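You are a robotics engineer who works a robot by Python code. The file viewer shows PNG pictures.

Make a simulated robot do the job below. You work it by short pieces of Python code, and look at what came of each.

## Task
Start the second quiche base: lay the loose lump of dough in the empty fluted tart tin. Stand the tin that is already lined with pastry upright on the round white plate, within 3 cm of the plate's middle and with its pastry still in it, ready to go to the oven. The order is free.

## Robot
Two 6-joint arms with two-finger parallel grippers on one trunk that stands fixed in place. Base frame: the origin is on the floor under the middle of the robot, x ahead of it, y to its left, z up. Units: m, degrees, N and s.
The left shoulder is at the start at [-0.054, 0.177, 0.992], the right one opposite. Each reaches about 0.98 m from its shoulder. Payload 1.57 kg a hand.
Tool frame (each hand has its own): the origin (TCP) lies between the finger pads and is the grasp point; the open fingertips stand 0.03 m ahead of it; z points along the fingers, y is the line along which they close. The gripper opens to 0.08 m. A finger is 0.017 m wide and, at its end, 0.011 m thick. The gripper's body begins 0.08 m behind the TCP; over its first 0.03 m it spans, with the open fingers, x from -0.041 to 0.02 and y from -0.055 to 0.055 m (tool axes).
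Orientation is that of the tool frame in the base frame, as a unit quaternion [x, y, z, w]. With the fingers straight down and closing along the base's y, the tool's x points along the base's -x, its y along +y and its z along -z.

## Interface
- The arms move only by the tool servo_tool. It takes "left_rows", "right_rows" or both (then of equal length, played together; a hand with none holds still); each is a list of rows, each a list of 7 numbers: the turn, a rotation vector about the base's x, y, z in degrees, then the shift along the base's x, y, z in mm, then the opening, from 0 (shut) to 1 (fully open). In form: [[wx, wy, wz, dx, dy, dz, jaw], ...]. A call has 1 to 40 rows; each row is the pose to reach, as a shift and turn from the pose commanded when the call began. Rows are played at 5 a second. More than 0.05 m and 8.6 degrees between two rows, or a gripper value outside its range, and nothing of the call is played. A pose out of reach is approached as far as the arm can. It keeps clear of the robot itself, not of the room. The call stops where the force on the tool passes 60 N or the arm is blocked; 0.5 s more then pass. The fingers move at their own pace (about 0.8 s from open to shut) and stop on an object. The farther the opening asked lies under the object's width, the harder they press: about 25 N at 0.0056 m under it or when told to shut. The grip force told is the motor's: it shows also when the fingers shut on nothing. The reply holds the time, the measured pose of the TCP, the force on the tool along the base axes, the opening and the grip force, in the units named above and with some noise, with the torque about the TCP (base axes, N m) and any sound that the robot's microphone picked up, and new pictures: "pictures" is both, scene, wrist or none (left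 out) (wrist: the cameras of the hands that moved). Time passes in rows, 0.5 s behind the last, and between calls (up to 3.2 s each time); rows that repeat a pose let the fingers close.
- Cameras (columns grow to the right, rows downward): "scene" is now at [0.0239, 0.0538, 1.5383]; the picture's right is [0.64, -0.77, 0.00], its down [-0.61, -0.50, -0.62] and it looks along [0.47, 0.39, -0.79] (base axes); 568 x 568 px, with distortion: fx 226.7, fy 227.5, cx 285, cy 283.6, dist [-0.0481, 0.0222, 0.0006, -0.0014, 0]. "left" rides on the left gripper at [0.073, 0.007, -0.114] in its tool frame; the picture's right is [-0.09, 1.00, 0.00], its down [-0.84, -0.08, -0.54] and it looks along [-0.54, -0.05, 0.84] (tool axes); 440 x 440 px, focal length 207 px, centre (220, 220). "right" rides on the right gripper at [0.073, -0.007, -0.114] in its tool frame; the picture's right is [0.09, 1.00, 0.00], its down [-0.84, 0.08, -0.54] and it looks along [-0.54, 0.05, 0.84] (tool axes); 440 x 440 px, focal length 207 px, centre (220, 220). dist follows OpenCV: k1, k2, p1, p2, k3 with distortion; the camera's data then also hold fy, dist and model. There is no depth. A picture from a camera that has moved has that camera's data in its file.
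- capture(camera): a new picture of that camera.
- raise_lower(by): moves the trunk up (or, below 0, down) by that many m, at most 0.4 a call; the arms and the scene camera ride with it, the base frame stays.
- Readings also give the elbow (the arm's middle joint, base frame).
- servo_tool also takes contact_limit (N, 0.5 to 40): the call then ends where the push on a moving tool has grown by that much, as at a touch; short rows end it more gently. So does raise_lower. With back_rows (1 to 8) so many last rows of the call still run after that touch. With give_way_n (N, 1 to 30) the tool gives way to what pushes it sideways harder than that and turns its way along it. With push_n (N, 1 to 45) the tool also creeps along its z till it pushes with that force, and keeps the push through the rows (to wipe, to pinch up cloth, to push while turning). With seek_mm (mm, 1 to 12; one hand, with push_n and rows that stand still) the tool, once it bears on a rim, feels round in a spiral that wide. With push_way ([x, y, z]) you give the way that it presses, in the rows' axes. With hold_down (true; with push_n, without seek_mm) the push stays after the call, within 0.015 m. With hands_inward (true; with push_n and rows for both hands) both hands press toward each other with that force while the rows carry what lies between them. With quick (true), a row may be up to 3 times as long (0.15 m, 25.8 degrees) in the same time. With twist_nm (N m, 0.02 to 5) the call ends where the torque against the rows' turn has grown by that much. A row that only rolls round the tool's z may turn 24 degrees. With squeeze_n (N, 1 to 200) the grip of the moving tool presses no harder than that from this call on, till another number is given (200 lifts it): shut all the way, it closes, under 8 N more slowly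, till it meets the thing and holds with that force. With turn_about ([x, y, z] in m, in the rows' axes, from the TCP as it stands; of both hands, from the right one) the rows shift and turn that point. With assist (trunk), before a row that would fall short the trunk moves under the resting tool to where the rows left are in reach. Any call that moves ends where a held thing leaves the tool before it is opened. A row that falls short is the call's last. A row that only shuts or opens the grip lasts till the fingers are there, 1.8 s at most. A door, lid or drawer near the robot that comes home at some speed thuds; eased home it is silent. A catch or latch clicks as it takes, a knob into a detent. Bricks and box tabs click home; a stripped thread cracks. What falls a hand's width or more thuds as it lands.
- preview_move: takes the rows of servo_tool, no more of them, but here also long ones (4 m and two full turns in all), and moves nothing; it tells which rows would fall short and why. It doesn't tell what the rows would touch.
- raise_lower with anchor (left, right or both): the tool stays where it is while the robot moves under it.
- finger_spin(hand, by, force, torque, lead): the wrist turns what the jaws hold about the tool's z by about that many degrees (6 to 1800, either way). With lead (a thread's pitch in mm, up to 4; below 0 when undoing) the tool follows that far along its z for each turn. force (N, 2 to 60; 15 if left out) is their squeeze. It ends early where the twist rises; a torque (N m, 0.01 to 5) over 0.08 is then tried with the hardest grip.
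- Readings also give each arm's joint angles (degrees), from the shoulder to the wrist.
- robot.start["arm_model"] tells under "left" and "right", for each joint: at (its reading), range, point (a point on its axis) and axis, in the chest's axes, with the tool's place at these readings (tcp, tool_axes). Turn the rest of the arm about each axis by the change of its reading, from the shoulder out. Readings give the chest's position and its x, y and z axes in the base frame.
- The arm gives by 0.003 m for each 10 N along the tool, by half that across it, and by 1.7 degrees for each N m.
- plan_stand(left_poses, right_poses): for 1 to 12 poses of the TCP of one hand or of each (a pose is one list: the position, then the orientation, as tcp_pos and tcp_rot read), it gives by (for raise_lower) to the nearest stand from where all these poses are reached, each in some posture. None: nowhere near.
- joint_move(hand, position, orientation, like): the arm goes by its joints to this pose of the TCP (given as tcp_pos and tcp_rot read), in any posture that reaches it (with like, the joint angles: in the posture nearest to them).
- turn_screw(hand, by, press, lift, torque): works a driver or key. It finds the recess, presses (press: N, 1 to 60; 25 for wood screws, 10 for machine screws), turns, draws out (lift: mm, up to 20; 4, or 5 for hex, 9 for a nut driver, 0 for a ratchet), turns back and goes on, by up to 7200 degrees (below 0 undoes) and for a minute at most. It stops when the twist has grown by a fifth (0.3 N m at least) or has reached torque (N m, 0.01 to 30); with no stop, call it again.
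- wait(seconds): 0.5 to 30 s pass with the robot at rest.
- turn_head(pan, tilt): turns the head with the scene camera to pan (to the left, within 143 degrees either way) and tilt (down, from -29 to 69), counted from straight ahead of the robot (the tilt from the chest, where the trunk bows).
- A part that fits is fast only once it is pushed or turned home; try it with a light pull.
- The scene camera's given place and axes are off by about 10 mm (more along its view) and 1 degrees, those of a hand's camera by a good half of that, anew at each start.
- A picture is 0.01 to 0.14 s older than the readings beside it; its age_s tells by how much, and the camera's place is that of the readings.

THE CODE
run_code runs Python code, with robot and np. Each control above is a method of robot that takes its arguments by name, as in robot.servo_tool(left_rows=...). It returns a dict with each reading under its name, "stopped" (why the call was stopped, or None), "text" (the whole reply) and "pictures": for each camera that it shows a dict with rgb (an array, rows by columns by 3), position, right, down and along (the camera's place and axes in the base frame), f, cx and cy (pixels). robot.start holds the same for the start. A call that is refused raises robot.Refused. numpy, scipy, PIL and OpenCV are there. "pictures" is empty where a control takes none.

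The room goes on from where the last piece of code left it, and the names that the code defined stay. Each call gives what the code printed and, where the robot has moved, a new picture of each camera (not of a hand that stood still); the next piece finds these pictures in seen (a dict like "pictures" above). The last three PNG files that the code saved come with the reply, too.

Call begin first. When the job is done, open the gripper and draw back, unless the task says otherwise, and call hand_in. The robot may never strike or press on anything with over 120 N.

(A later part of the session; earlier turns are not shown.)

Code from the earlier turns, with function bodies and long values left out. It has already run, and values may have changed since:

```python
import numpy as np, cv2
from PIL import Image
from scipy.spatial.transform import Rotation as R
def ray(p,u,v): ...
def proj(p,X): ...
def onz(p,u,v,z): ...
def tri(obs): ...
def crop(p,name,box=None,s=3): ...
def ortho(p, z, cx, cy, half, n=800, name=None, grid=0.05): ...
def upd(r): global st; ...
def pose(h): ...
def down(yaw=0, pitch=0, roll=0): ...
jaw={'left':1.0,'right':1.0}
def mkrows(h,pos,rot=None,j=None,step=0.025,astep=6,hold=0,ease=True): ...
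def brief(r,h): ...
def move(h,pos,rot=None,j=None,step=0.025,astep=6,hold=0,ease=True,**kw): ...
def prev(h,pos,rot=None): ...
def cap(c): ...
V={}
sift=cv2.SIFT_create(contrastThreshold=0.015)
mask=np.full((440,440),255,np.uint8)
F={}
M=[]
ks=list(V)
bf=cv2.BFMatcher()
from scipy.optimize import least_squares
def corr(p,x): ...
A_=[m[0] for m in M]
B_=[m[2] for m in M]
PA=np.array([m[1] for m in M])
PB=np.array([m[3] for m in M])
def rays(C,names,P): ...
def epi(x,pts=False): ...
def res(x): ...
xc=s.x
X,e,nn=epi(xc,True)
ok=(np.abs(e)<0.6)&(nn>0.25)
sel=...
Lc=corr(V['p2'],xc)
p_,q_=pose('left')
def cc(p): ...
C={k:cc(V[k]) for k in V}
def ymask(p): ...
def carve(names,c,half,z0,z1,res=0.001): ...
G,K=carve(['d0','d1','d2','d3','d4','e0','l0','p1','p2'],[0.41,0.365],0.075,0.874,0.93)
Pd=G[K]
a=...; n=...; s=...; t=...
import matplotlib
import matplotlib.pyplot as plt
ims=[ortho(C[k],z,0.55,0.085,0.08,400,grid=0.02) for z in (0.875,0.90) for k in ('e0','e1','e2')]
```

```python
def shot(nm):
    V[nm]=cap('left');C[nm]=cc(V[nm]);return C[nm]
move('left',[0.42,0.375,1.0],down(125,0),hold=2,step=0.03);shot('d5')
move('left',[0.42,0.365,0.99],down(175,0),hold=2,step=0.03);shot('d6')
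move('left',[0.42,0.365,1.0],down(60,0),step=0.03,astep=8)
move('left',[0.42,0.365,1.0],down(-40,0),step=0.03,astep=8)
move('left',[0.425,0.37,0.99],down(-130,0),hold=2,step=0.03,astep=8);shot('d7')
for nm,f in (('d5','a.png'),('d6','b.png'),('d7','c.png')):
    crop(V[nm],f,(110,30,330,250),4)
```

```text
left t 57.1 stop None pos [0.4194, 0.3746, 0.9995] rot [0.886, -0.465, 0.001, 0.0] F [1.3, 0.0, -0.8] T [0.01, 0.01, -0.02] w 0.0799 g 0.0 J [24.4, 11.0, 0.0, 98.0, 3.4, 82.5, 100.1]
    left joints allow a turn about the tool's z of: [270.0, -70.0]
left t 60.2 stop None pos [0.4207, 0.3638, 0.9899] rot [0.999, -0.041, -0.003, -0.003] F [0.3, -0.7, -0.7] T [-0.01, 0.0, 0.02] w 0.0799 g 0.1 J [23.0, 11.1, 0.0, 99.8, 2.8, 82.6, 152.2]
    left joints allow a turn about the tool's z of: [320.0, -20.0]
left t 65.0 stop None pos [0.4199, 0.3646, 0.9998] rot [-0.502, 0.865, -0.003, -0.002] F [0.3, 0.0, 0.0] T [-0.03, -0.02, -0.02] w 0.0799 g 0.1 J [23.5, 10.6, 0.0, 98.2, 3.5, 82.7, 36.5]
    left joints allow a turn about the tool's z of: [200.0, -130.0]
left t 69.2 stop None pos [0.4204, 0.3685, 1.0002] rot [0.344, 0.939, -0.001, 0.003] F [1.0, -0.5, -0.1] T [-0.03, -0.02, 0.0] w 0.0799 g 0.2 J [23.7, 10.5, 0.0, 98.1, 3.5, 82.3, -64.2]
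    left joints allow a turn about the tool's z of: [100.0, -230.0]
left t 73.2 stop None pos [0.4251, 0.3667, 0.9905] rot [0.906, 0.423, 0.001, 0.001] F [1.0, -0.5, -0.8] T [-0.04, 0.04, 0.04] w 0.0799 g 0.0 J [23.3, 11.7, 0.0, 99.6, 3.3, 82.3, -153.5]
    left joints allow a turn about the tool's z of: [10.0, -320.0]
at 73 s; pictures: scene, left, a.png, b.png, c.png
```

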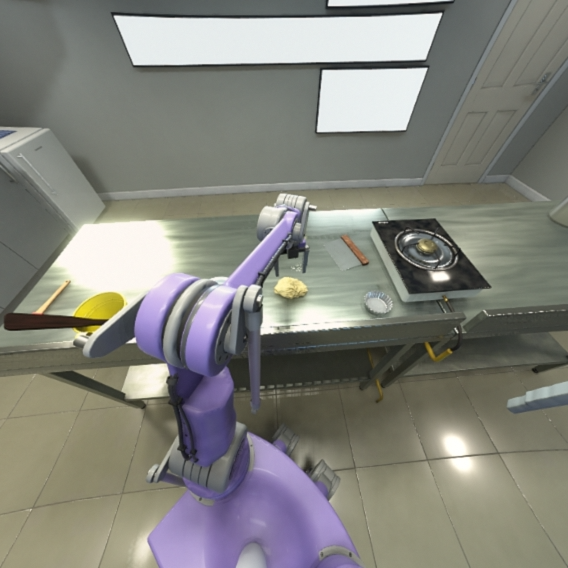

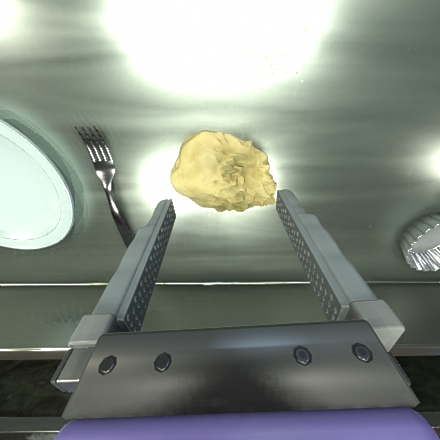

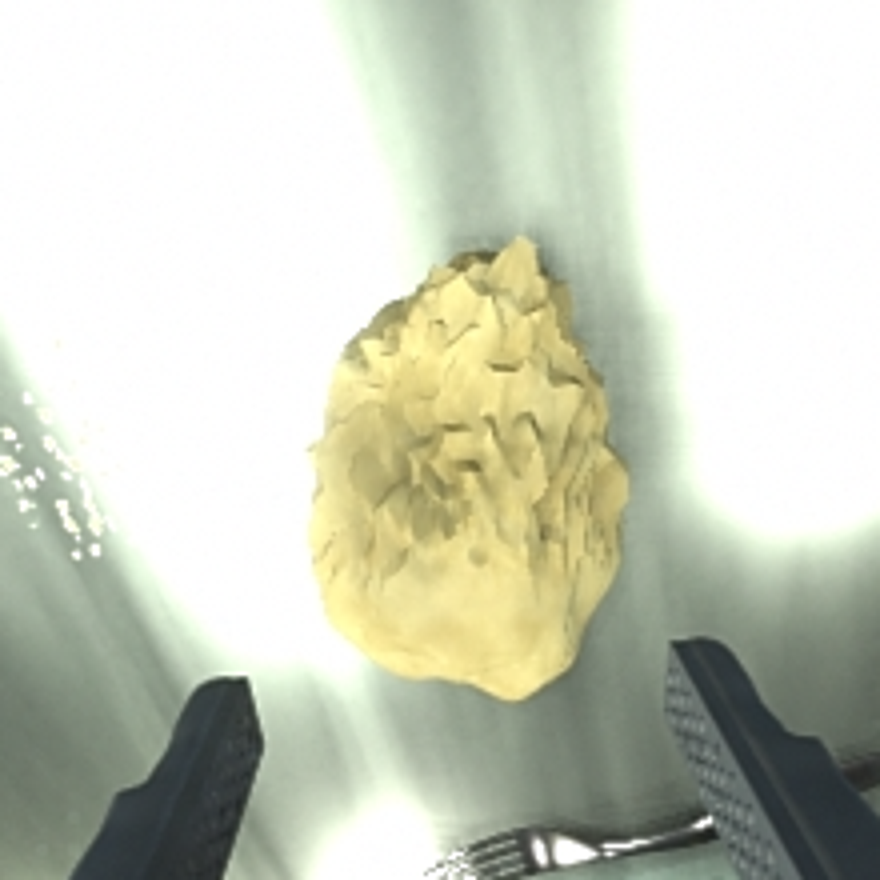

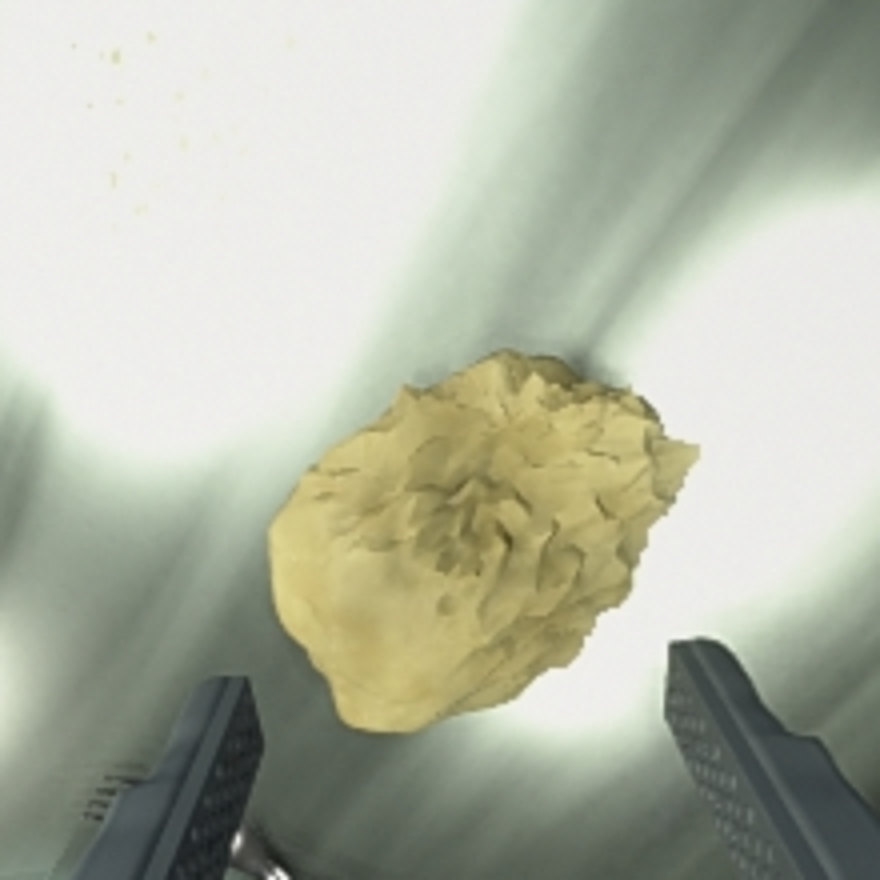

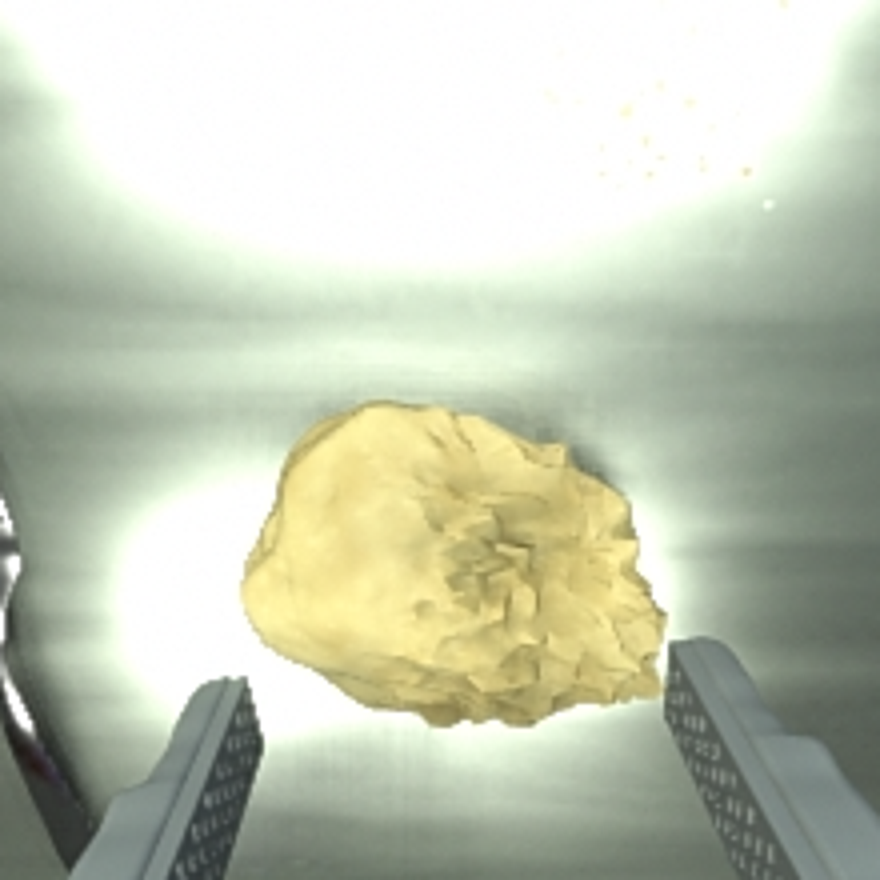

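```python
move('left',[0.46,0.27,0.98],down(-55,0),j=0.3,astep=8)
move('left',[0.49,0.235,0.925],down(-55,0),hold=1)
r=move('left',[0.49,0.235,0.892],down(-55,0),step=0.002,ease=False,contact_limit=3)
move('left',[0.49,0.235,0.99],down(-55,0),j=1.0)
def addmatches(new):
    global A_,B_,PA,PB,ks
    for k in new:
        g=cv2.cvtColor(np.asarray(V[k]['rgb']).astype(np.uint8),cv2.COLOR_RGB2GRAY)
        g=cv2.resize(g,None,fx=2,fy=2,interpolation=cv2.INTER_CUBIC)
        kp,de=sift.detectAndCompute(g,cv2.resize(mask,None,fx=2,fy=2))
        F[k]=(np.array([(np.array(a.pt)+0.25)/2-0.5 for a in kp]),de)
        for b in ks:
            for m,m2 in bf.knnMatch(F[k][1],F[b][1],k=2):
                if m.distance<0.75*m2.distance:
                    pa,pb=F[k][0][m.queryIdx],F[b][0][m.trainIdx]
                    X,e=tri([(C[k],*pa),(C[b],*pb)])
                    if max(e)<0.003 and 0.865<X[2]<1.0 and np.dot(X-V[k]['position'],V[k]['along'])>0.05: M.append((k,pa,b,pb,X))
        ks.append(k)
    A_=[m[0] for m in M];B_=[m[2] for m in M]
    PA=np.array([m[1] for m in M]);PB=np.array([m[3] for m in M])
addmatches(['d5','d6','d7'])
s=least_squares(res,xc,loss='soft_l1',f_scale=0.3,x_scale=0.01)
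xc=s.x;print(len(M),np.degrees(xc[:3]),xc[3:]*1000,np.median(np.abs(epi(xc))))
C={k:cc(V[k]) for k in V}
X,e,nn=epi(xc,True)
ok=(np.abs(e)<0.6)&(nn>0.25)
for nm,c,r in (('crumbs',[0.51,0.40],0.04),('dough',[0.41,0.36],0.06),('lined',[0.68,0.555],0.06)):
    sel=ok&(np.linalg.norm(X[:,:2]-c,axis=1)<r)
    if sel.sum(): print(nm,sel.sum(),np.percentile(X[sel,2],[5,25,50,75,95]).round(4))
G,K=carve(['d0','d1','d2','d3','d4','d5','d6','d7','e0','l0','p1','p2'],[0.41,0.365],0.075,0.874,0.93)
Pd=G[K]
for z in np.arange(0.875,0.916,0.005):
    Q=Pd[np.abs(Pd[:,2]-z)<0.0006][:,:2]
    ws=[(np.ptp(Q@[-np.sin(np.radians(a)),np.cos(np.radians(a))]),a) for a in range(-90,90,3)]
    print(round(z,3),'minw %.4f at %d'%min(ws),'max %.4f at %d'%max(ws),Q.mean(0).round(4))
ims=[ortho(C[k],0.892,0.415,0.365,0.08,400,grid=0.02) for k in ('d2','d3','d4','d5','d6','d7')]
Image.fromarray(np.vstack([np.hstack(ims[:3]),np.hstack(ims[3:])])).save('a.png')
```

```text
left t 76.6 stop None pos [0.4593, 0.2709, 0.9809] rot [0.463, 0.886, 0.001, -0.002] F [1.2, 0.2, 0.7] T [-0.01, -0.01, 0.0] w 0.0235 g 0.1 J [11.0, 12.8, 0.0, 100.2, 1.3, 82.0, -66.2]
    left joints allow a turn about the tool's z of: [100.0, -230.0]
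left t 77.9 stop None pos [0.4891, 0.2349, 0.922] rot [0.46, 0.888, 0.001, 0.002] F [-0.9, 0.9, -0.4] T [-0.02, 0.0, 0.03] w 0.0235 g 0.0 J [6.5, 20.1, 0.0, 107.9, 1.1, 81.7, -61.3]
    left joints allow a turn about the tool's z of: [110.0, -230.0]
left t 81.3 stop stopped in row 15 (left hand): the force on the tool changed by as much as was asked; the commanded pose now lies on the row's line, as far along as the tool got pos [0.4903, 0.2354, 0.8995] rot [0.464, 0.886, -0.001, 0.002] F [0.9, 1.0, 0.5] T [0.0, 0.02, 0.01] w 0.0235 g 0.1 J [6.4, 22.0, 0.0, 111.3, 1.1, 81.7, -61.7]
    left joints allow a turn about the tool's z of: [110.0, -230.0]
    stopped in row 15 (left hand): the force on the tool changed by as much as was asked; the commanded pose now lies on the row's line, as far along as the tool got
left t 83.0 stop None pos [0.4907, 0.2352, 0.9886] rot [0.46, 0.888, 0.001, -0.003] F [-0.3, 0.2, -0.2] T [-0.01, -0.01, 0.03] w 0.0795 g 0.0 J [6.5, 16.5, 0.0, 96.7, 0.7, 82.0, -61.2]
    left joints allow a turn about the tool's z of: [110.0, -230.0]
1333 [-0.57511092  0.36282377  0.00796709] [-4.45754359 -4.40796341 -5.13427535] 0.42225149612122387
crumbs 15 [0.8737 0.8749 0.8763 0.883  0.9316]
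dough 385 [0.8915 0.8971 0.9016 0.9046 0.909 ]
lined 51 [0.8796 0.8906 0.8974 0.9039 0.9086]
0.875 minw 0.0753 at -63 max 0.1151 at 30 [0.4246 0.365 ]
0.88 minw 0.0787 at -66 max 0.1154 at 33 [0.4236 0.3649]
0.885 minw 0.0819 at -63 max 0.1164 at 36 [0.4226 0.3645]
0.89 minw 0.0845 at -63 max 0.1171 at 30 [0.4217 0.3638]
0.895 minw 0.0830 at -66 max 0.1160 at 33 [0.4217 0.3634]
0.9 minw 0.0785 at -66 max 0.1160 at 33 [0.4219 0.3634]
0.905 minw 0.0717 at -66 max 0.1130 at 30 [0.4215 0.3635]
0.91 minw 0.0655 at -63 max 0.1044 at 30 [0.4202 0.3649]
0.915 minw 0.0582 at -81 max 0.0907 at 33 [0.4189 0.3662]
at 83 s; pictures: scene, left, a.png
```

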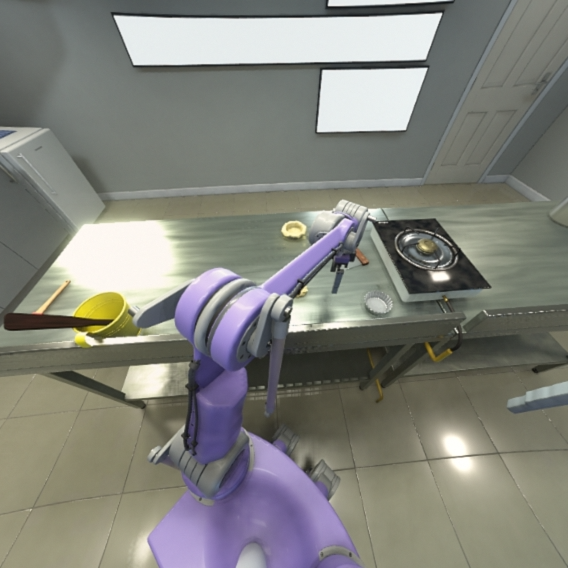

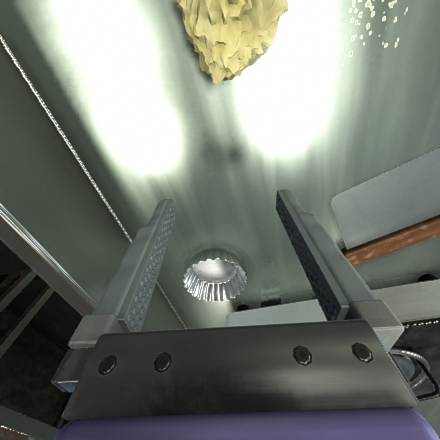

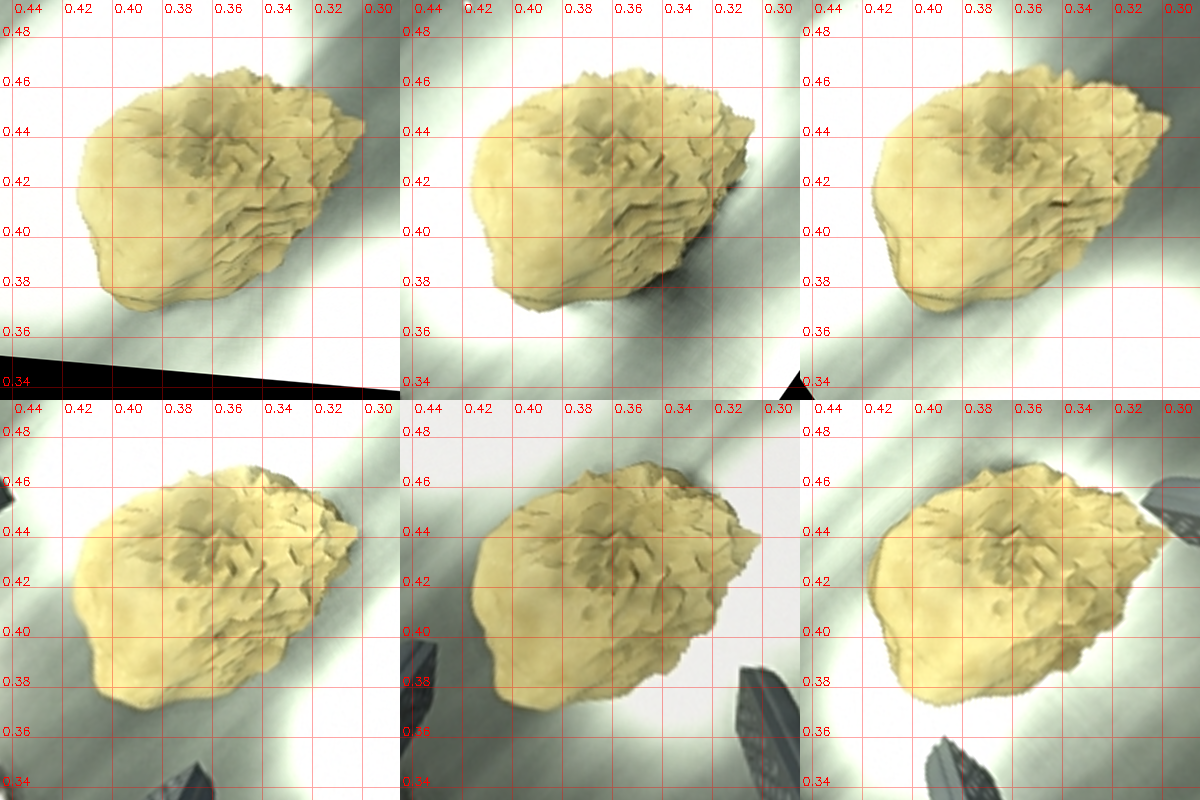

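```python
ZT=0.870
Q=Pd[(Pd[:,2]>0.878)&(Pd[:,2]<0.906)][:,:2];Q=np.unique(Q.round(4),axis=0)
cm=Pd[Pd[:,2]<0.906].mean(0);print('cm',cm)
for a in range(-90,-15,10):
    t=np.array([np.cos(np.radians(a)),np.sin(np.radians(a))]);n=np.array([-t[1],t[0]])
    l=(Q-cm[:2])@t;s=(Q-cm[:2])@n
    print('yaw',a)
    print('   l ',' '.join('%5d'%(o*1000) for o in np.arange(-0.05,0.051,0.005)))
    lo=[];hi=[]
    for o in np.arange(-0.05,0.051,0.005):
        b=np.abs(l-o)<0.001
        lo.append(s[b].min() if b.any() else 0);hi.append(s[b].max() if b.any() else 0)
    print('   lo',' '.join('%5.0f'%(v*1000) for v in lo));print('   hi',' '.join('%5.0f'%(v*1000) for v in hi));print('   w ',' '.join('%5.0f'%((h-v)*1000) for v,h in zip(lo,hi)))
```

```text
cm [0.4224957  0.36409784 0.88924489]
yaw -90
   l    -50   -45   -40   -35   -30   -25   -20   -15   -10    -5     0     4     9    14    19    24    29    34    39    44    49
   lo   -13   -29   -42   -47   -50   -51   -50   -47   -45   -45   -45   -45   -44   -40   -37   -34   -33   -22   -18   -12    -3
   hi    10    19    24    29    31    34    36    37    40    43    42    44    45    46    46    44    41    39    37    35    32
   w     23    48    66    76    81    85    86    84    85    88    87    89    89    86    83    78    74    61    55    47    35
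yaw -80
   l    -50   -45   -40   -35   -30   -25   -20   -15   -10    -5     0     4     9    14    19    24    29    34    39    44    49
   lo   -27   -39   -44   -46   -46   -44   -43   -44   -44   -45   -45   -43   -41   -39   -39   -36   -28   -25   -22   -15    -9
   hi    14    24    28    31    34    35    37    39    39    40    43    42    41    42    43    42    40    37    33    29    26
   w     42    63    72    77    80    79    80    82    83    85    88    85    82    81    81    78    68    62    55    45    36
yaw -70
   l    -50   -45   -40   -35   -30   -25   -20   -15   -10    -5     0     4     9    14    19    24    29    34    39    44    49
   lo   -33   -38   -41   -40   -38   -39   -41   -43   -44   -44   -43   -42   -41   -41   -37   -33   -31   -29   -23   -20   -16
   hi    16    24    31    34    36    38    39    40    41    40    40    41    42    39    39    38    38    36    31    26    21
   w     49    62    72    74    74    77    80    83    85    84    83    83    82    80    77    71    68    65    54    46    37
yaw -60
   l    -50   -45   -40   -35   -30   -25   -20   -15   -10    -5     0     4     9    14    19    24    29    34    39    44    49
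   lo   -31   -33   -33   -33   -35   -38   -41   -43   -42   -42   -42   -43   -42   -40   -36   -36   -34   -29   -28   -25   -24
   hi    19    27    31    37    39    40    41    42    42    42    41    40    39    40    38    35    34    33    30    23    15
   w     50    60    64    70    74    78    82    85    84    84    83    82    81    80    74    70    69    62    58    48    39
yaw -50
   l    -50   -45   -40   -35   -30   -25   -20   -15   -10    -5     0     4     9    14    19    24    29    34    39    44    49
   lo   -25   -26   -27   -30   -35   -37   -40   -41   -41   -41   -44   -42   -40   -39   -39   -38   -35   -34   -32   -32   -29
   hi    14    28    34    37    40    43    44    44    44    43    43    42    39    37    37    35    31    29    26    22    12
   w     39    53    60    67    75    80    84    85    85    85    87    84    79    76    76    73    66    63    59    54    40
yaw -40
   l    -50   -45   -40   -35   -30   -25   -20   -15   -10    -5     0     4     9    14    19    24    29    34    39    44    49
   lo   -17   -19   -24   -30   -34   -36   -37   -39   -43   -43   -42   -41   -42   -42   -41   -39   -39   -39   -39   -36   -34
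   hi    19    25    35    39    42    44    46    47    46    45    45    43    41    38    35    33    31    25    22    18     7
   w     36    45    59    69    76    80    83    86    89    89    87    83    83    80    76    72    70    64    62    54    41
yaw -30
   l    -50   -45   -40   -35   -30   -25   -20   -15   -10    -5     0     4     9    14    19    24    29    34    39    44    49
   lo   -10   -14   -23   -29   -31   -35   -37   -42   -41   -41   -42   -43   -44   -42   -44   -44   -45   -46   -43   -42   -32
   hi    22    28    33    40    44    46    47    48    49    48    47    45    43    40    38    31    28    25    17    13     5
   w     32    43    56    69    75    81    84    90    90    89    88    89    87    83    81    75    73    72    60    55    37
yaw -20
   l    -50   -45   -40   -35   -30   -25   -20   -15   -10    -5     0     4     9    14    19    24    29    34    39    44    49
   lo    -1   -12   -23   -26   -30   -34   -39   -40   -40   -43   -45   -45   -46   -47   -49   -51   -49   -49   -49   -38   -11
   hi    27    30    36    37    42    46    48    50    50    50    50    48    45    43    38    34    26    22    16     8    -2
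   w     29    42    59    63    72    81    87    89    90    93    95    94    91    90    87    86    76    71    66    46     9
at 83 s; pictures: none, as the robot has not moved
```

```python
def band(a,o):
    t=np.array([np.cos(np.radians(a)),np.sin(np.radians(a))]);n=np.array([-t[1],t[0]])
    l=(Q-cm[:2])@t;s=(Q-cm[:2])@n;b=np.abs(l-o)<0.0085
    lo,hi=s[b].min(),s[b].max()
    return cm[:2]+t*o+n*(lo+hi)/2,hi-lo
for a in (-70,-66,-62):
    for o in (-0.034,-0.037,-0.04): print(a,o,band(a,o))
gy=-66;gc,_=band(gy,-0.038)
move('left',[*gc,0.99],down(gy))
move('left',[*gc,0.947],down(gy),step=0.015,hold=3)
shot('g0')
def overlay(p,name,polys,box=None,s=3):
    im=np.asarray(p['rgb']).astype(np.uint8);box=box or (0,0,im.shape[1],im.shape[0])
    im=im[box[1]:box[3],box[0]:box[2]];im=cv2.resize(im,None,fx=s,fy=s,interpolation=cv2.INTER_CUBIC)
    for P,col in polys:
        uv=(proj(p,np.array(P))-box[:2]+0.5)*s-0.5
        cv2.polylines(im,[np.round(uv*16).astype(np.int32)],True,col,1,cv2.LINE_AA,4)
    if name: Image.fromarray(im).save(name)
    return im
def fingers(p_,q_,w=0.08,z=0.03):
    return [([p_+q_.apply([x,sg*y,z]) for x,y in ((-0.0085,w/2),(0.0085,w/2),(0.0085,w/2+0.011),(-0.0085,w/2+0.011))],(255,0,0)) for sg in (1,-1)]
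p_,q_=pose('left')
overlay(C['g0'],'a.png',fingers(np.array([*p_[:2],0.92]),q_)+fingers(p_,q_),(120,110,330,300),4)
overlay(C['d5'],'b.png',fingers(np.array([*p_[:2],0.92]),q_),(120,60,330,250),4)
```

```text
-70 -0.034 (array([0.4094434 , 0.39552924]), np.float64(0.07808430642786024))
-70 -0.037 (array([0.4075749 , 0.39804169]), np.float64(0.07629128899547952))
-70 -0.04 (array([0.40598721, 0.40065636]), np.float64(0.07509594404055903))
-66 -0.034 (array([0.4086029, 0.39513  ]), np.float64(0.07655701797033188))
-66 -0.037 (array([0.4069713 , 0.39768748]), np.float64(0.07441681462635008))
-66 -0.04 (array([0.40570538, 0.40040776]), np.float64(0.07431674245485906))
-62 -0.034 (array([0.40706503, 0.39440059]), np.float64(0.07694141257469911))
-62 -0.037 (array([0.40632784, 0.39740633]), np.float64(0.07470604582619535))
-62 -0.04 (array([0.40506775, 0.40013404]), np.float64(0.07271616850962608))
left t 85.9 stop None pos [0.4082, 0.3997, 0.9909] rot [0.542, 0.841, -0.001, 0.002] F [0.5, -0.8, 0.3] T [-0.02, -0.01, 0.0] w 0.0795 g 0.1 J [27.7, 11.5, 0.0, 99.9, 4.0, 82.8, -93.6]
    left joints allow a turn about the tool's z of: [70.0, -260.0]
left t 87.6 stop None pos [0.4054, 0.3978, 0.9489] rot [0.546, 0.838, 0.0, 0.001] F [-0.3, 0.2, 0.3] T [0.01, 0.0, 0.02] w 0.0795 g 0.0 J [27.2, 13.5, 0.0, 107.3, 3.9, 82.8, -93.7]
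    left joints allow a turn about the tool's z of: [70.0, -260.0]
at 88 s; pictures: scene, left, a.png, b.png
```

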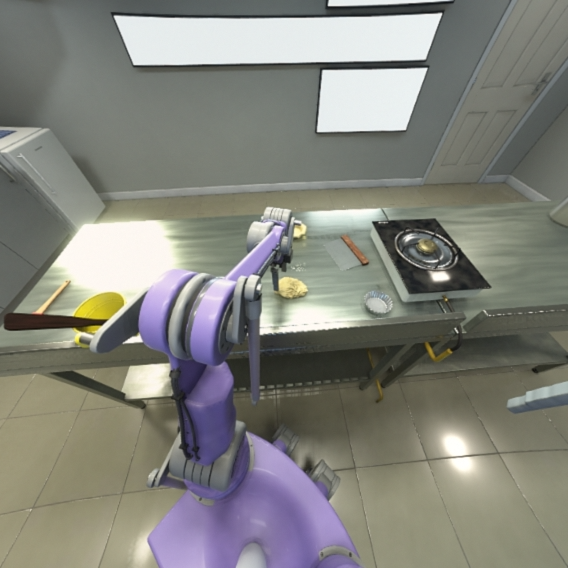

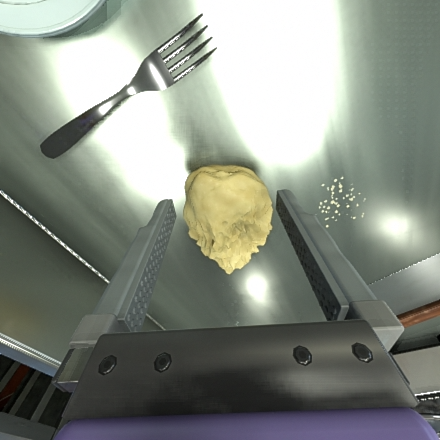

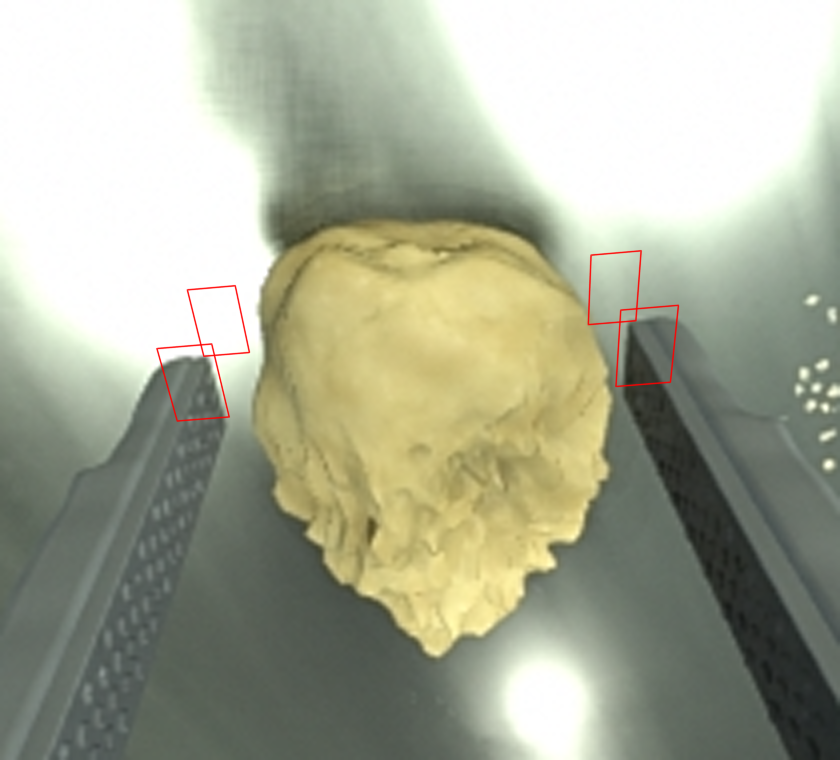

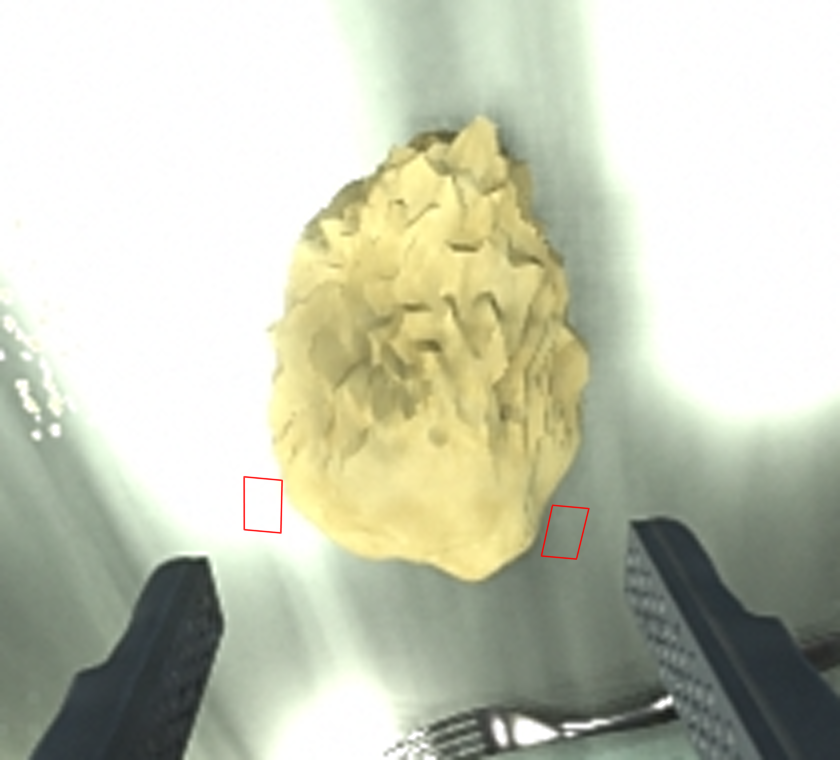

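```python
def rel(h,d,w=(0,0,0),n=5,j=None,hold=0,ease=False,**kw):
    j=jaw[h] if j is None else j;jaw[h]=j
    rows=[]
    for i in range(1,n+1):
        s=i/n
        if ease:s=3*s*s-2*s**3
        rows.append([float(x) for x in (*(np.array(w)*s),*(np.array(d)*s),j)])
    rows+=[rows[-1]]*hold
    r=upd(robot.servo_tool(**{h+'_rows':rows},**kw));brief(r,h);return r
t=np.array([np.cos(np.radians(gy)),np.sin(np.radians(gy)),0]);n=np.array([-t[1],t[0],0])
rel('left',t*2.5+n*0.7+[0,0,-6],n=3)
rel('left',[0,0,-33],n=14,contact_limit=4)
shot('g1');crop(V['g1'],'a.png',(120,130,330,320),4)
```

```text
left t 88.5 stop None pos [0.4063, 0.3947, 0.9419] rot [0.546, 0.838, 0.0, 0.001] F [0.4, 0.0, 0.0] T [-0.04, 0.02, 0.01] w 0.0795 g 0.0 J [26.8, 14.0, 0.0, 108.3, 3.8, 82.8, -93.3]
    left joints allow a turn about the tool's z of: [70.0, -260.0]
left t 91.8 stop None pos [0.4081, 0.3963, 0.9094] rot [0.546, 0.838, 0.0, 0.001] F [-0.3, -0.2, -0.5] T [-0.03, 0.04, -0.01] w 0.0795 g 0.0 J [26.8, 16.8, 0.0, 113.8, 3.8, 82.7, -93.2]
    left joints allow a turn about the tool's z of: [80.0, -260.0]
at 92 s; pictures: scene, left, a.png
```

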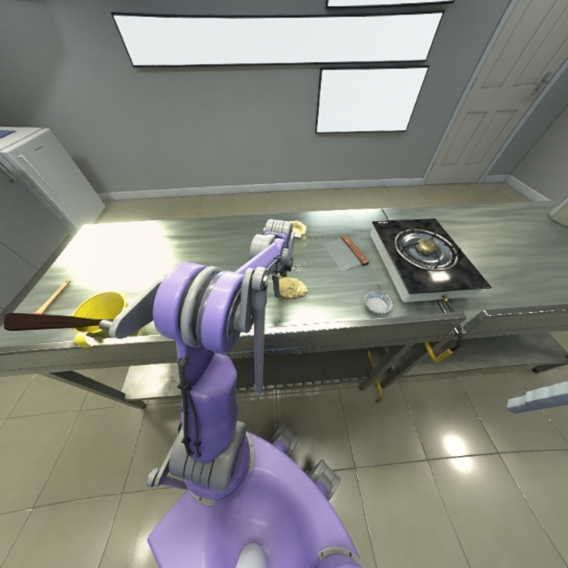

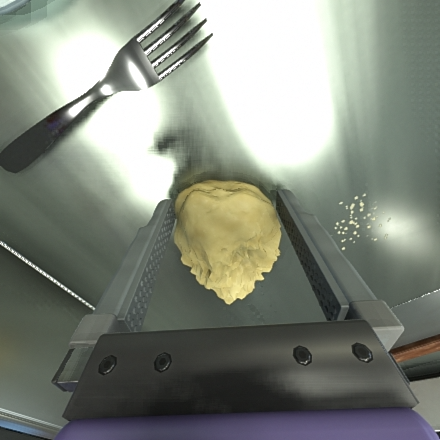

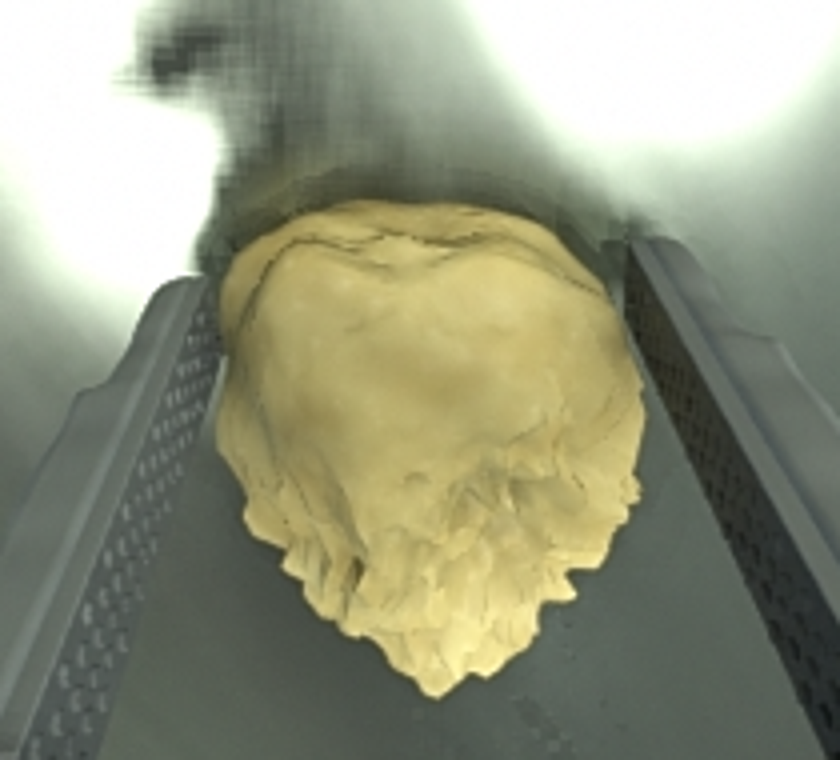

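```python
rel('left',t*2,n=2,contact_limit=3)
rel('left',[0,0,0],n=6,j=0.6,squeeze_n=15)
shot('g2');crop(V['g2'],'a.png',(120,130,330,320),4)
```

```text
left t 92.3 stop None pos [0.4064, 0.3949, 0.9091] rot [0.546, 0.838, 0.0, 0.001] F [0.5, -1.1, -0.5] T [0.01, 0.0, -0.01] w 0.0795 g 0.1 J [26.5, 16.7, 0.0, 113.8, 3.8, 82.7, -93.0]
    left joints allow a turn about the tool's z of: [80.0, -260.0]
left t 94.9 stop None pos [0.4065, 0.3933, 0.9102] rot [0.546, 0.838, 0.001, -0.004] F [-0.2, 0.3, 1.4] T [0.0, 0.0, -0.03] w 0.0481 g 1.8 J [26.3, 16.7, 0.0, 113.7, 3.2, 82.8, -92.7]
    left joints allow a turn about the tool's z of: [80.0, -260.0]
at 95 s; pictures: scene, left, a.png
```

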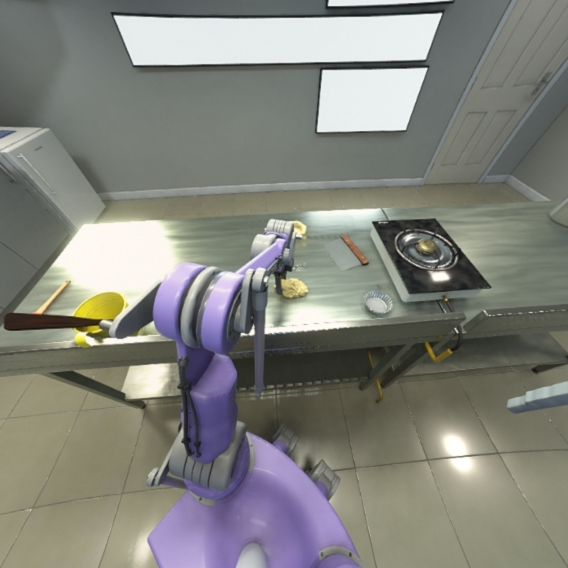

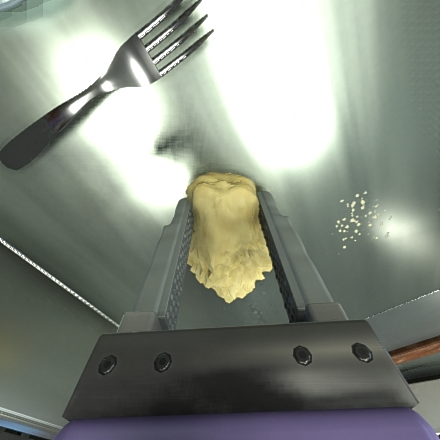

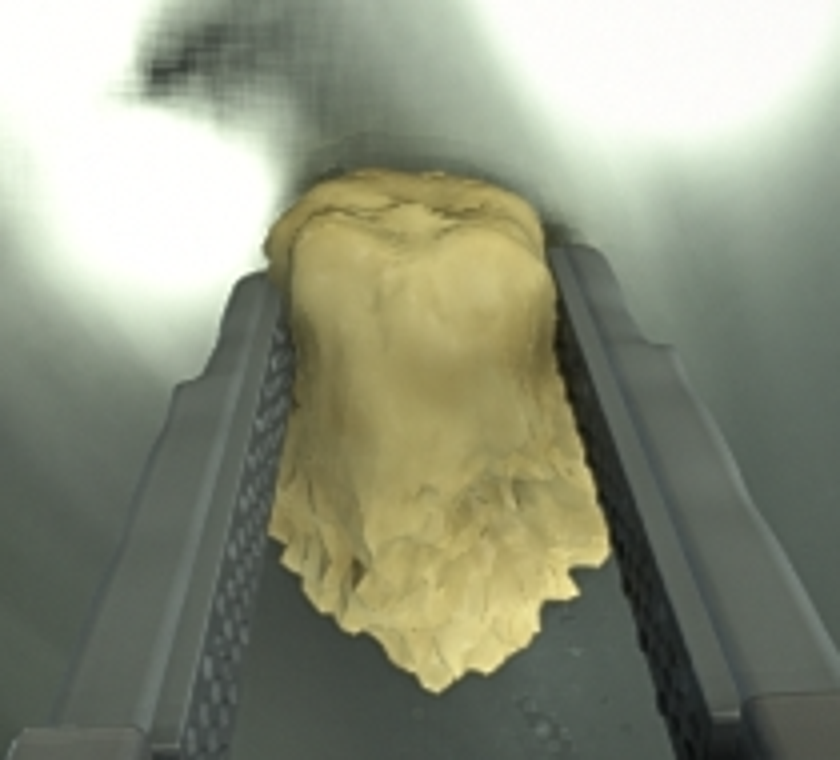

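```python
rel('left',[0,0,0],n=6,j=1.0)
shot('g3');crop(V['g3'],'a.png',(120,130,330,320),4)
upd(robot.wait(seconds=3))
shot('g4');crop(V['g4'],'b.png',(120,130,330,320),4)
```

```text
left t 96.7 stop None pos [0.4069, 0.3936, 0.9079] rot [0.546, 0.838, 0.001, -0.004] F [0.7, 0.8, 0.1] T [0.0, -0.01, -0.01] w 0.0801 g 0.1 J [26.2, 16.7, 0.0, 113.7, 3.2, 82.8, -92.6]
    left joints allow a turn about the tool's z of: [80.0, -260.0]
at 100 s; pictures: scene, left, a.png, b.png
```

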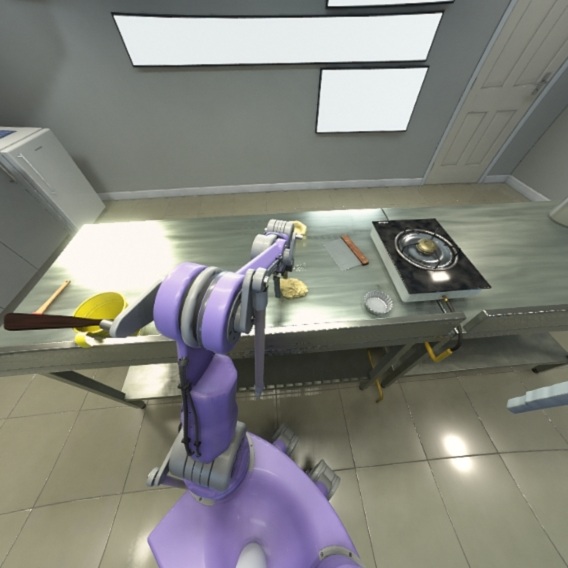

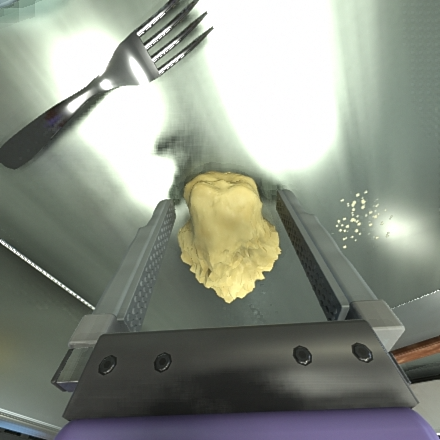

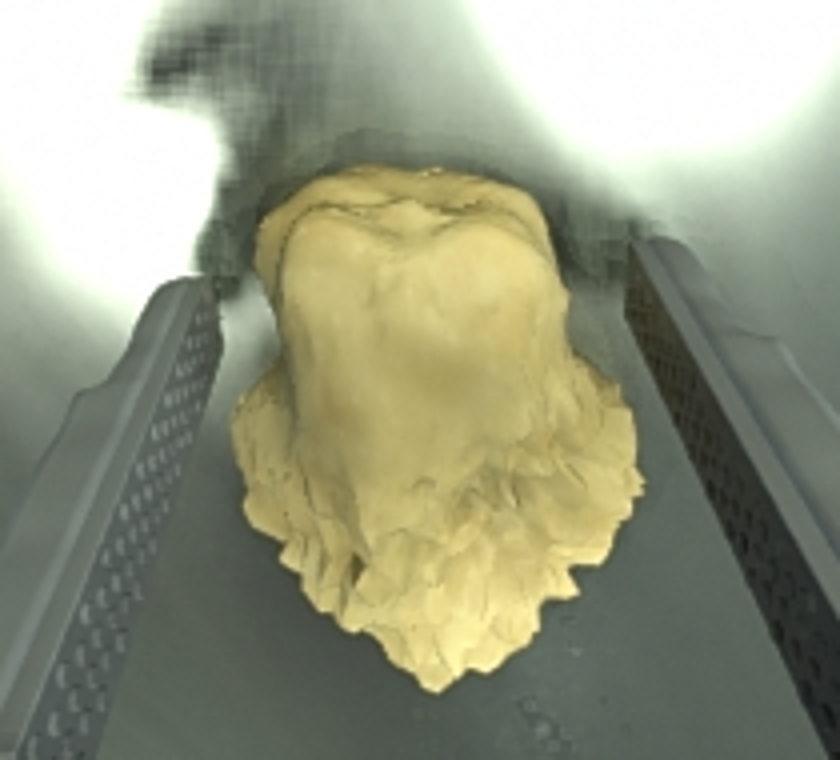

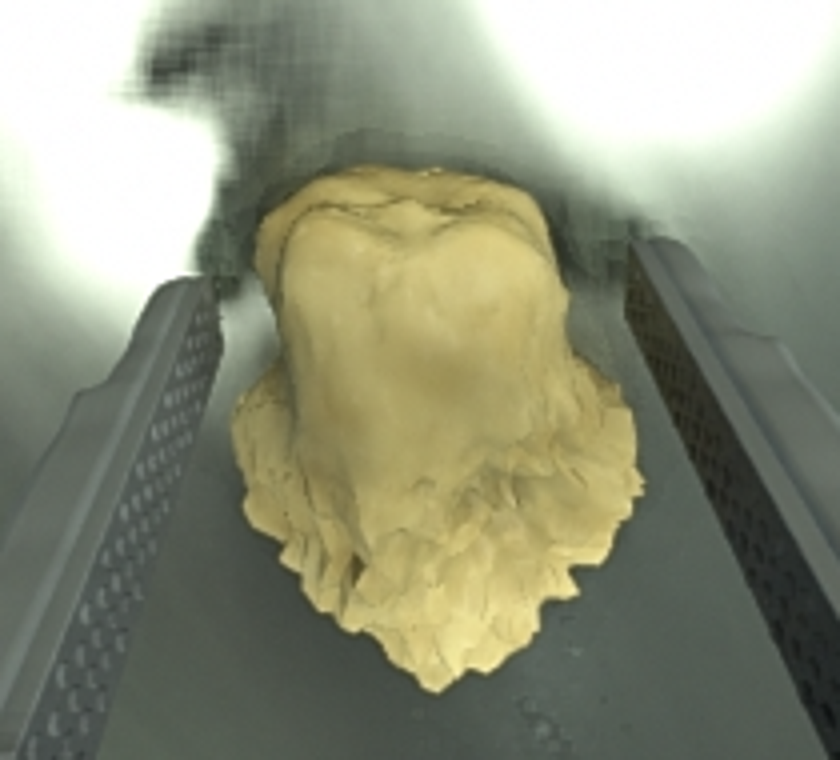

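```python
rel('left',[0,0,70],n=8,ease=True)
move('left',[0.44,0.33,0.99],down(-62),hold=2);shot('h0')
ortho(C['h0'],0.892,0.42,0.365,0.09,720,'a.png',grid=0.02)
prev('right',[0.46,0.27,1.0],down(118,20))
prev('right',[0.456,0.285,0.902],down(118,20))
prev('right',[0.44,0.32,0.902],down(118,20))
```

```text
left t 101.6 stop None pos [0.4075, 0.3922, 0.9782] rot [0.546, 0.838, 0.001, -0.004] F [-0.2, -0.3, 0.0] T [0.01, 0.02, 0.01] w 0.0801 g 0.1 J [26.6, 11.8, 0.0, 102.1, 3.3, 82.8, -92.9]
    left joints allow a turn about the tool's z of: [70.0, -260.0]
left t 103.1 stop None pos [0.4411, 0.3323, 0.9894] rot [0.516, 0.856, -0.001, 0.003] F [-1.1, 0.2, -0.2] T [-0.01, 0.0, 0.02] w 0.0801 g 0.0 J [18.9, 12.1, 0.0, 99.3, 2.9, 82.2, -81.2]
    left joints allow a turn about the tool's z of: [90.0, -250.0]
every row is in reach
every row is in reach
right hand would fall short: row 36, 37, 38 (row 36: the arm would meet the other arm; short by 0.008 m and 2.0 degrees; the last pose is in reach with the trunk moved by 0.05 m; with assist the robot looks for a place from which the rows are in reach)
at 103 s; pictures: scene, left, a.png
```

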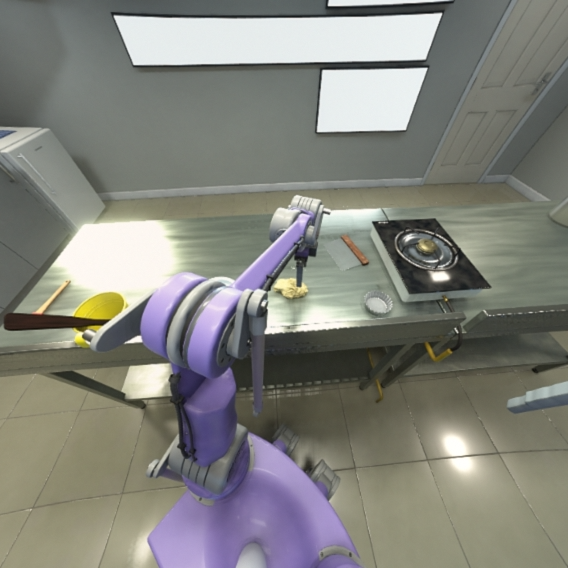

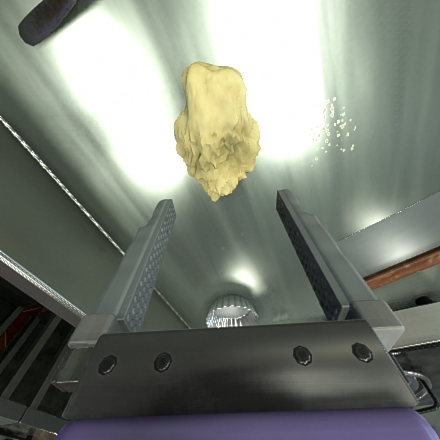

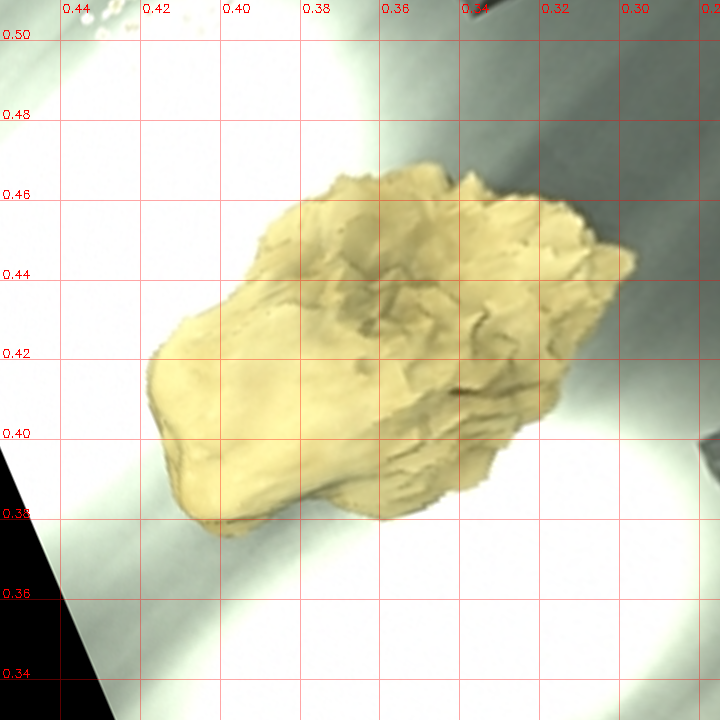

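```python
move('left',[0.4255,0.355,0.95],down(-66),hold=1)
move('left',[0.4255,0.355,0.904],down(-66),step=0.004,ease=False,contact_limit=4)
shot('h1');crop(V['h1'],'a.png',(120,110,330,320),4)
```

```text
left t 104.1 stop None pos [0.422, 0.3534, 0.9498] rot [0.545, 0.838, 0.0, 0.002] F [-0.2, -0.4, -0.3] T [-0.01, 0.02, 0.0] w 0.0801 g 0.0 J [21.7, 12.8, 0.0, 106.8, 3.1, 82.3, -88.0]
    left joints allow a turn about the tool's z of: [80.0, -260.0]
left t 107.2 stop stopped in row 12 (left hand): the force on the tool changed by as much as was asked; the commanded pose now lies on the row's line, as far along as the tool got pos [0.4261, 0.3547, 0.9091] rot [0.545, 0.839, 0.001, -0.004] F [-0.9, 0.0, 2.0] T [-0.01, 0.05, 0.01] w 0.0801 g 0.1 J [21.2, 16.9, 0.0, 113.3, 2.5, 82.6, -87.4]
    left joints allow a turn about the tool's z of: [80.0, -260.0]
    stopped in row 12 (left hand): the force on the tool changed by as much as was asked; the commanded pose now lies on the row's line, as far along as the tool got
at 107 s; pictures: scene, left, a.png
```

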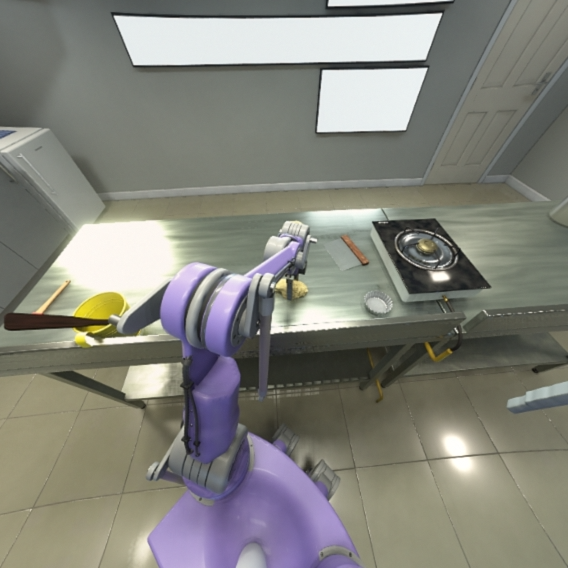

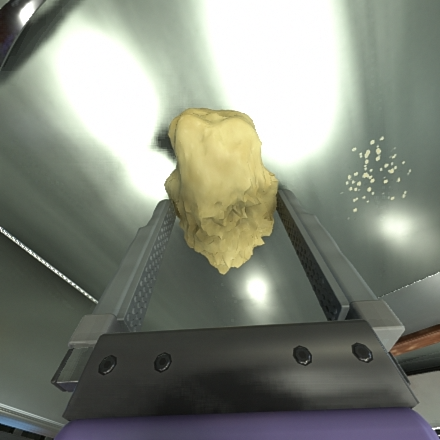

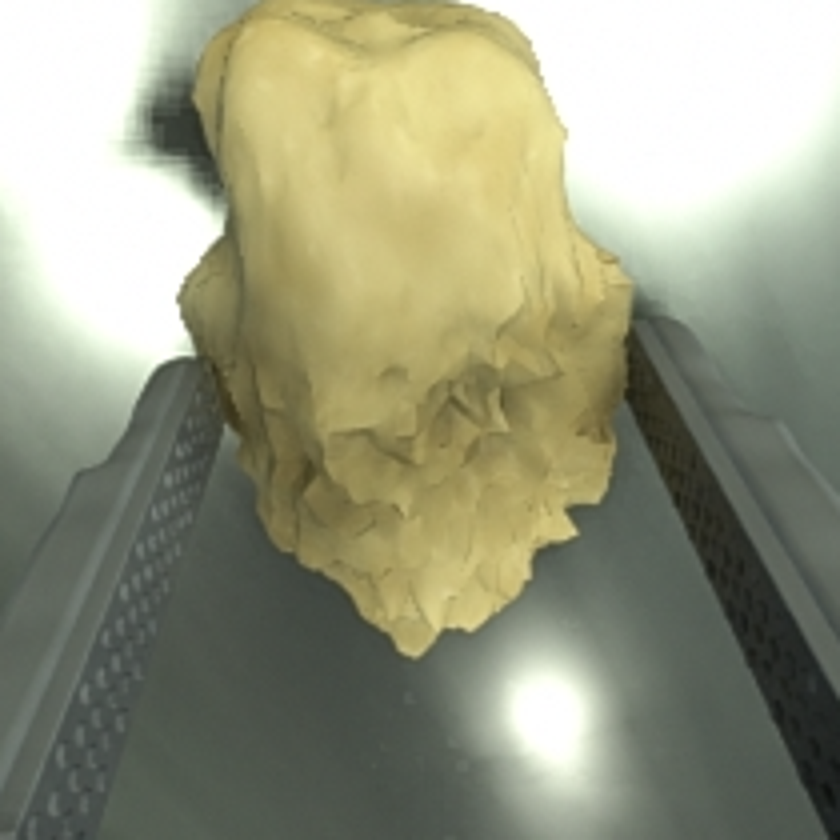

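```python
rel('left',[0,0,2],n=1)
rows=[[0,0,0,0,0,0,j] for j in (0.93,0.86,0.79,0.72,0.72,0.72)]
r=upd(robot.servo_tool(left_rows=rows));brief(r,'left');jaw['left']=0.72
shot('h2');crop(V['h2'],'a.png',(120,90,330,300),4)
rel('left',[0,0,0],n=4,j=1.0)
shot('h3');crop(V['h3'],'b.png',(120,90,330,300),4)
```

```text
left t 107.9 stop None pos [0.4266, 0.3545, 0.9109] rot [0.545, 0.839, 0.001, -0.004] F [0.1, -0.7, 1.2] T [-0.03, 0.02, -0.03] w 0.0801 g 0.0 J [21.2, 16.7, 0.0, 113.0, 2.5, 82.5, -87.4]
    left joints allow a turn about the tool's z of: [80.0, -260.0]
left t 110.3 stop None pos [0.4262, 0.3542, 0.911] rot [0.544, 0.839, 0.0, -0.005] F [-0.1, -0.4, 0.9] T [-0.02, 0.08, 0.0] w 0.0562 g 1.6 J [21.2, 16.8, 0.0, 112.8, 2.5, 82.7, -87.3]
    left joints allow a turn about the tool's z of: [80.0, -260.0]
left t 111.5 stop None pos [0.4272, 0.3542, 0.9105] rot [0.544, 0.839, 0.0, -0.005] F [0.2, 0.0, 0.1] T [-0.01, 0.04, 0.01] w 0.0798 g 0.0 J [21.2, 17.0, 0.0, 112.9, 2.5, 82.7, -87.3]
    left joints allow a turn about the tool's z of: [80.0, -260.0]
at 112 s; pictures: scene, a.png, b.png
```

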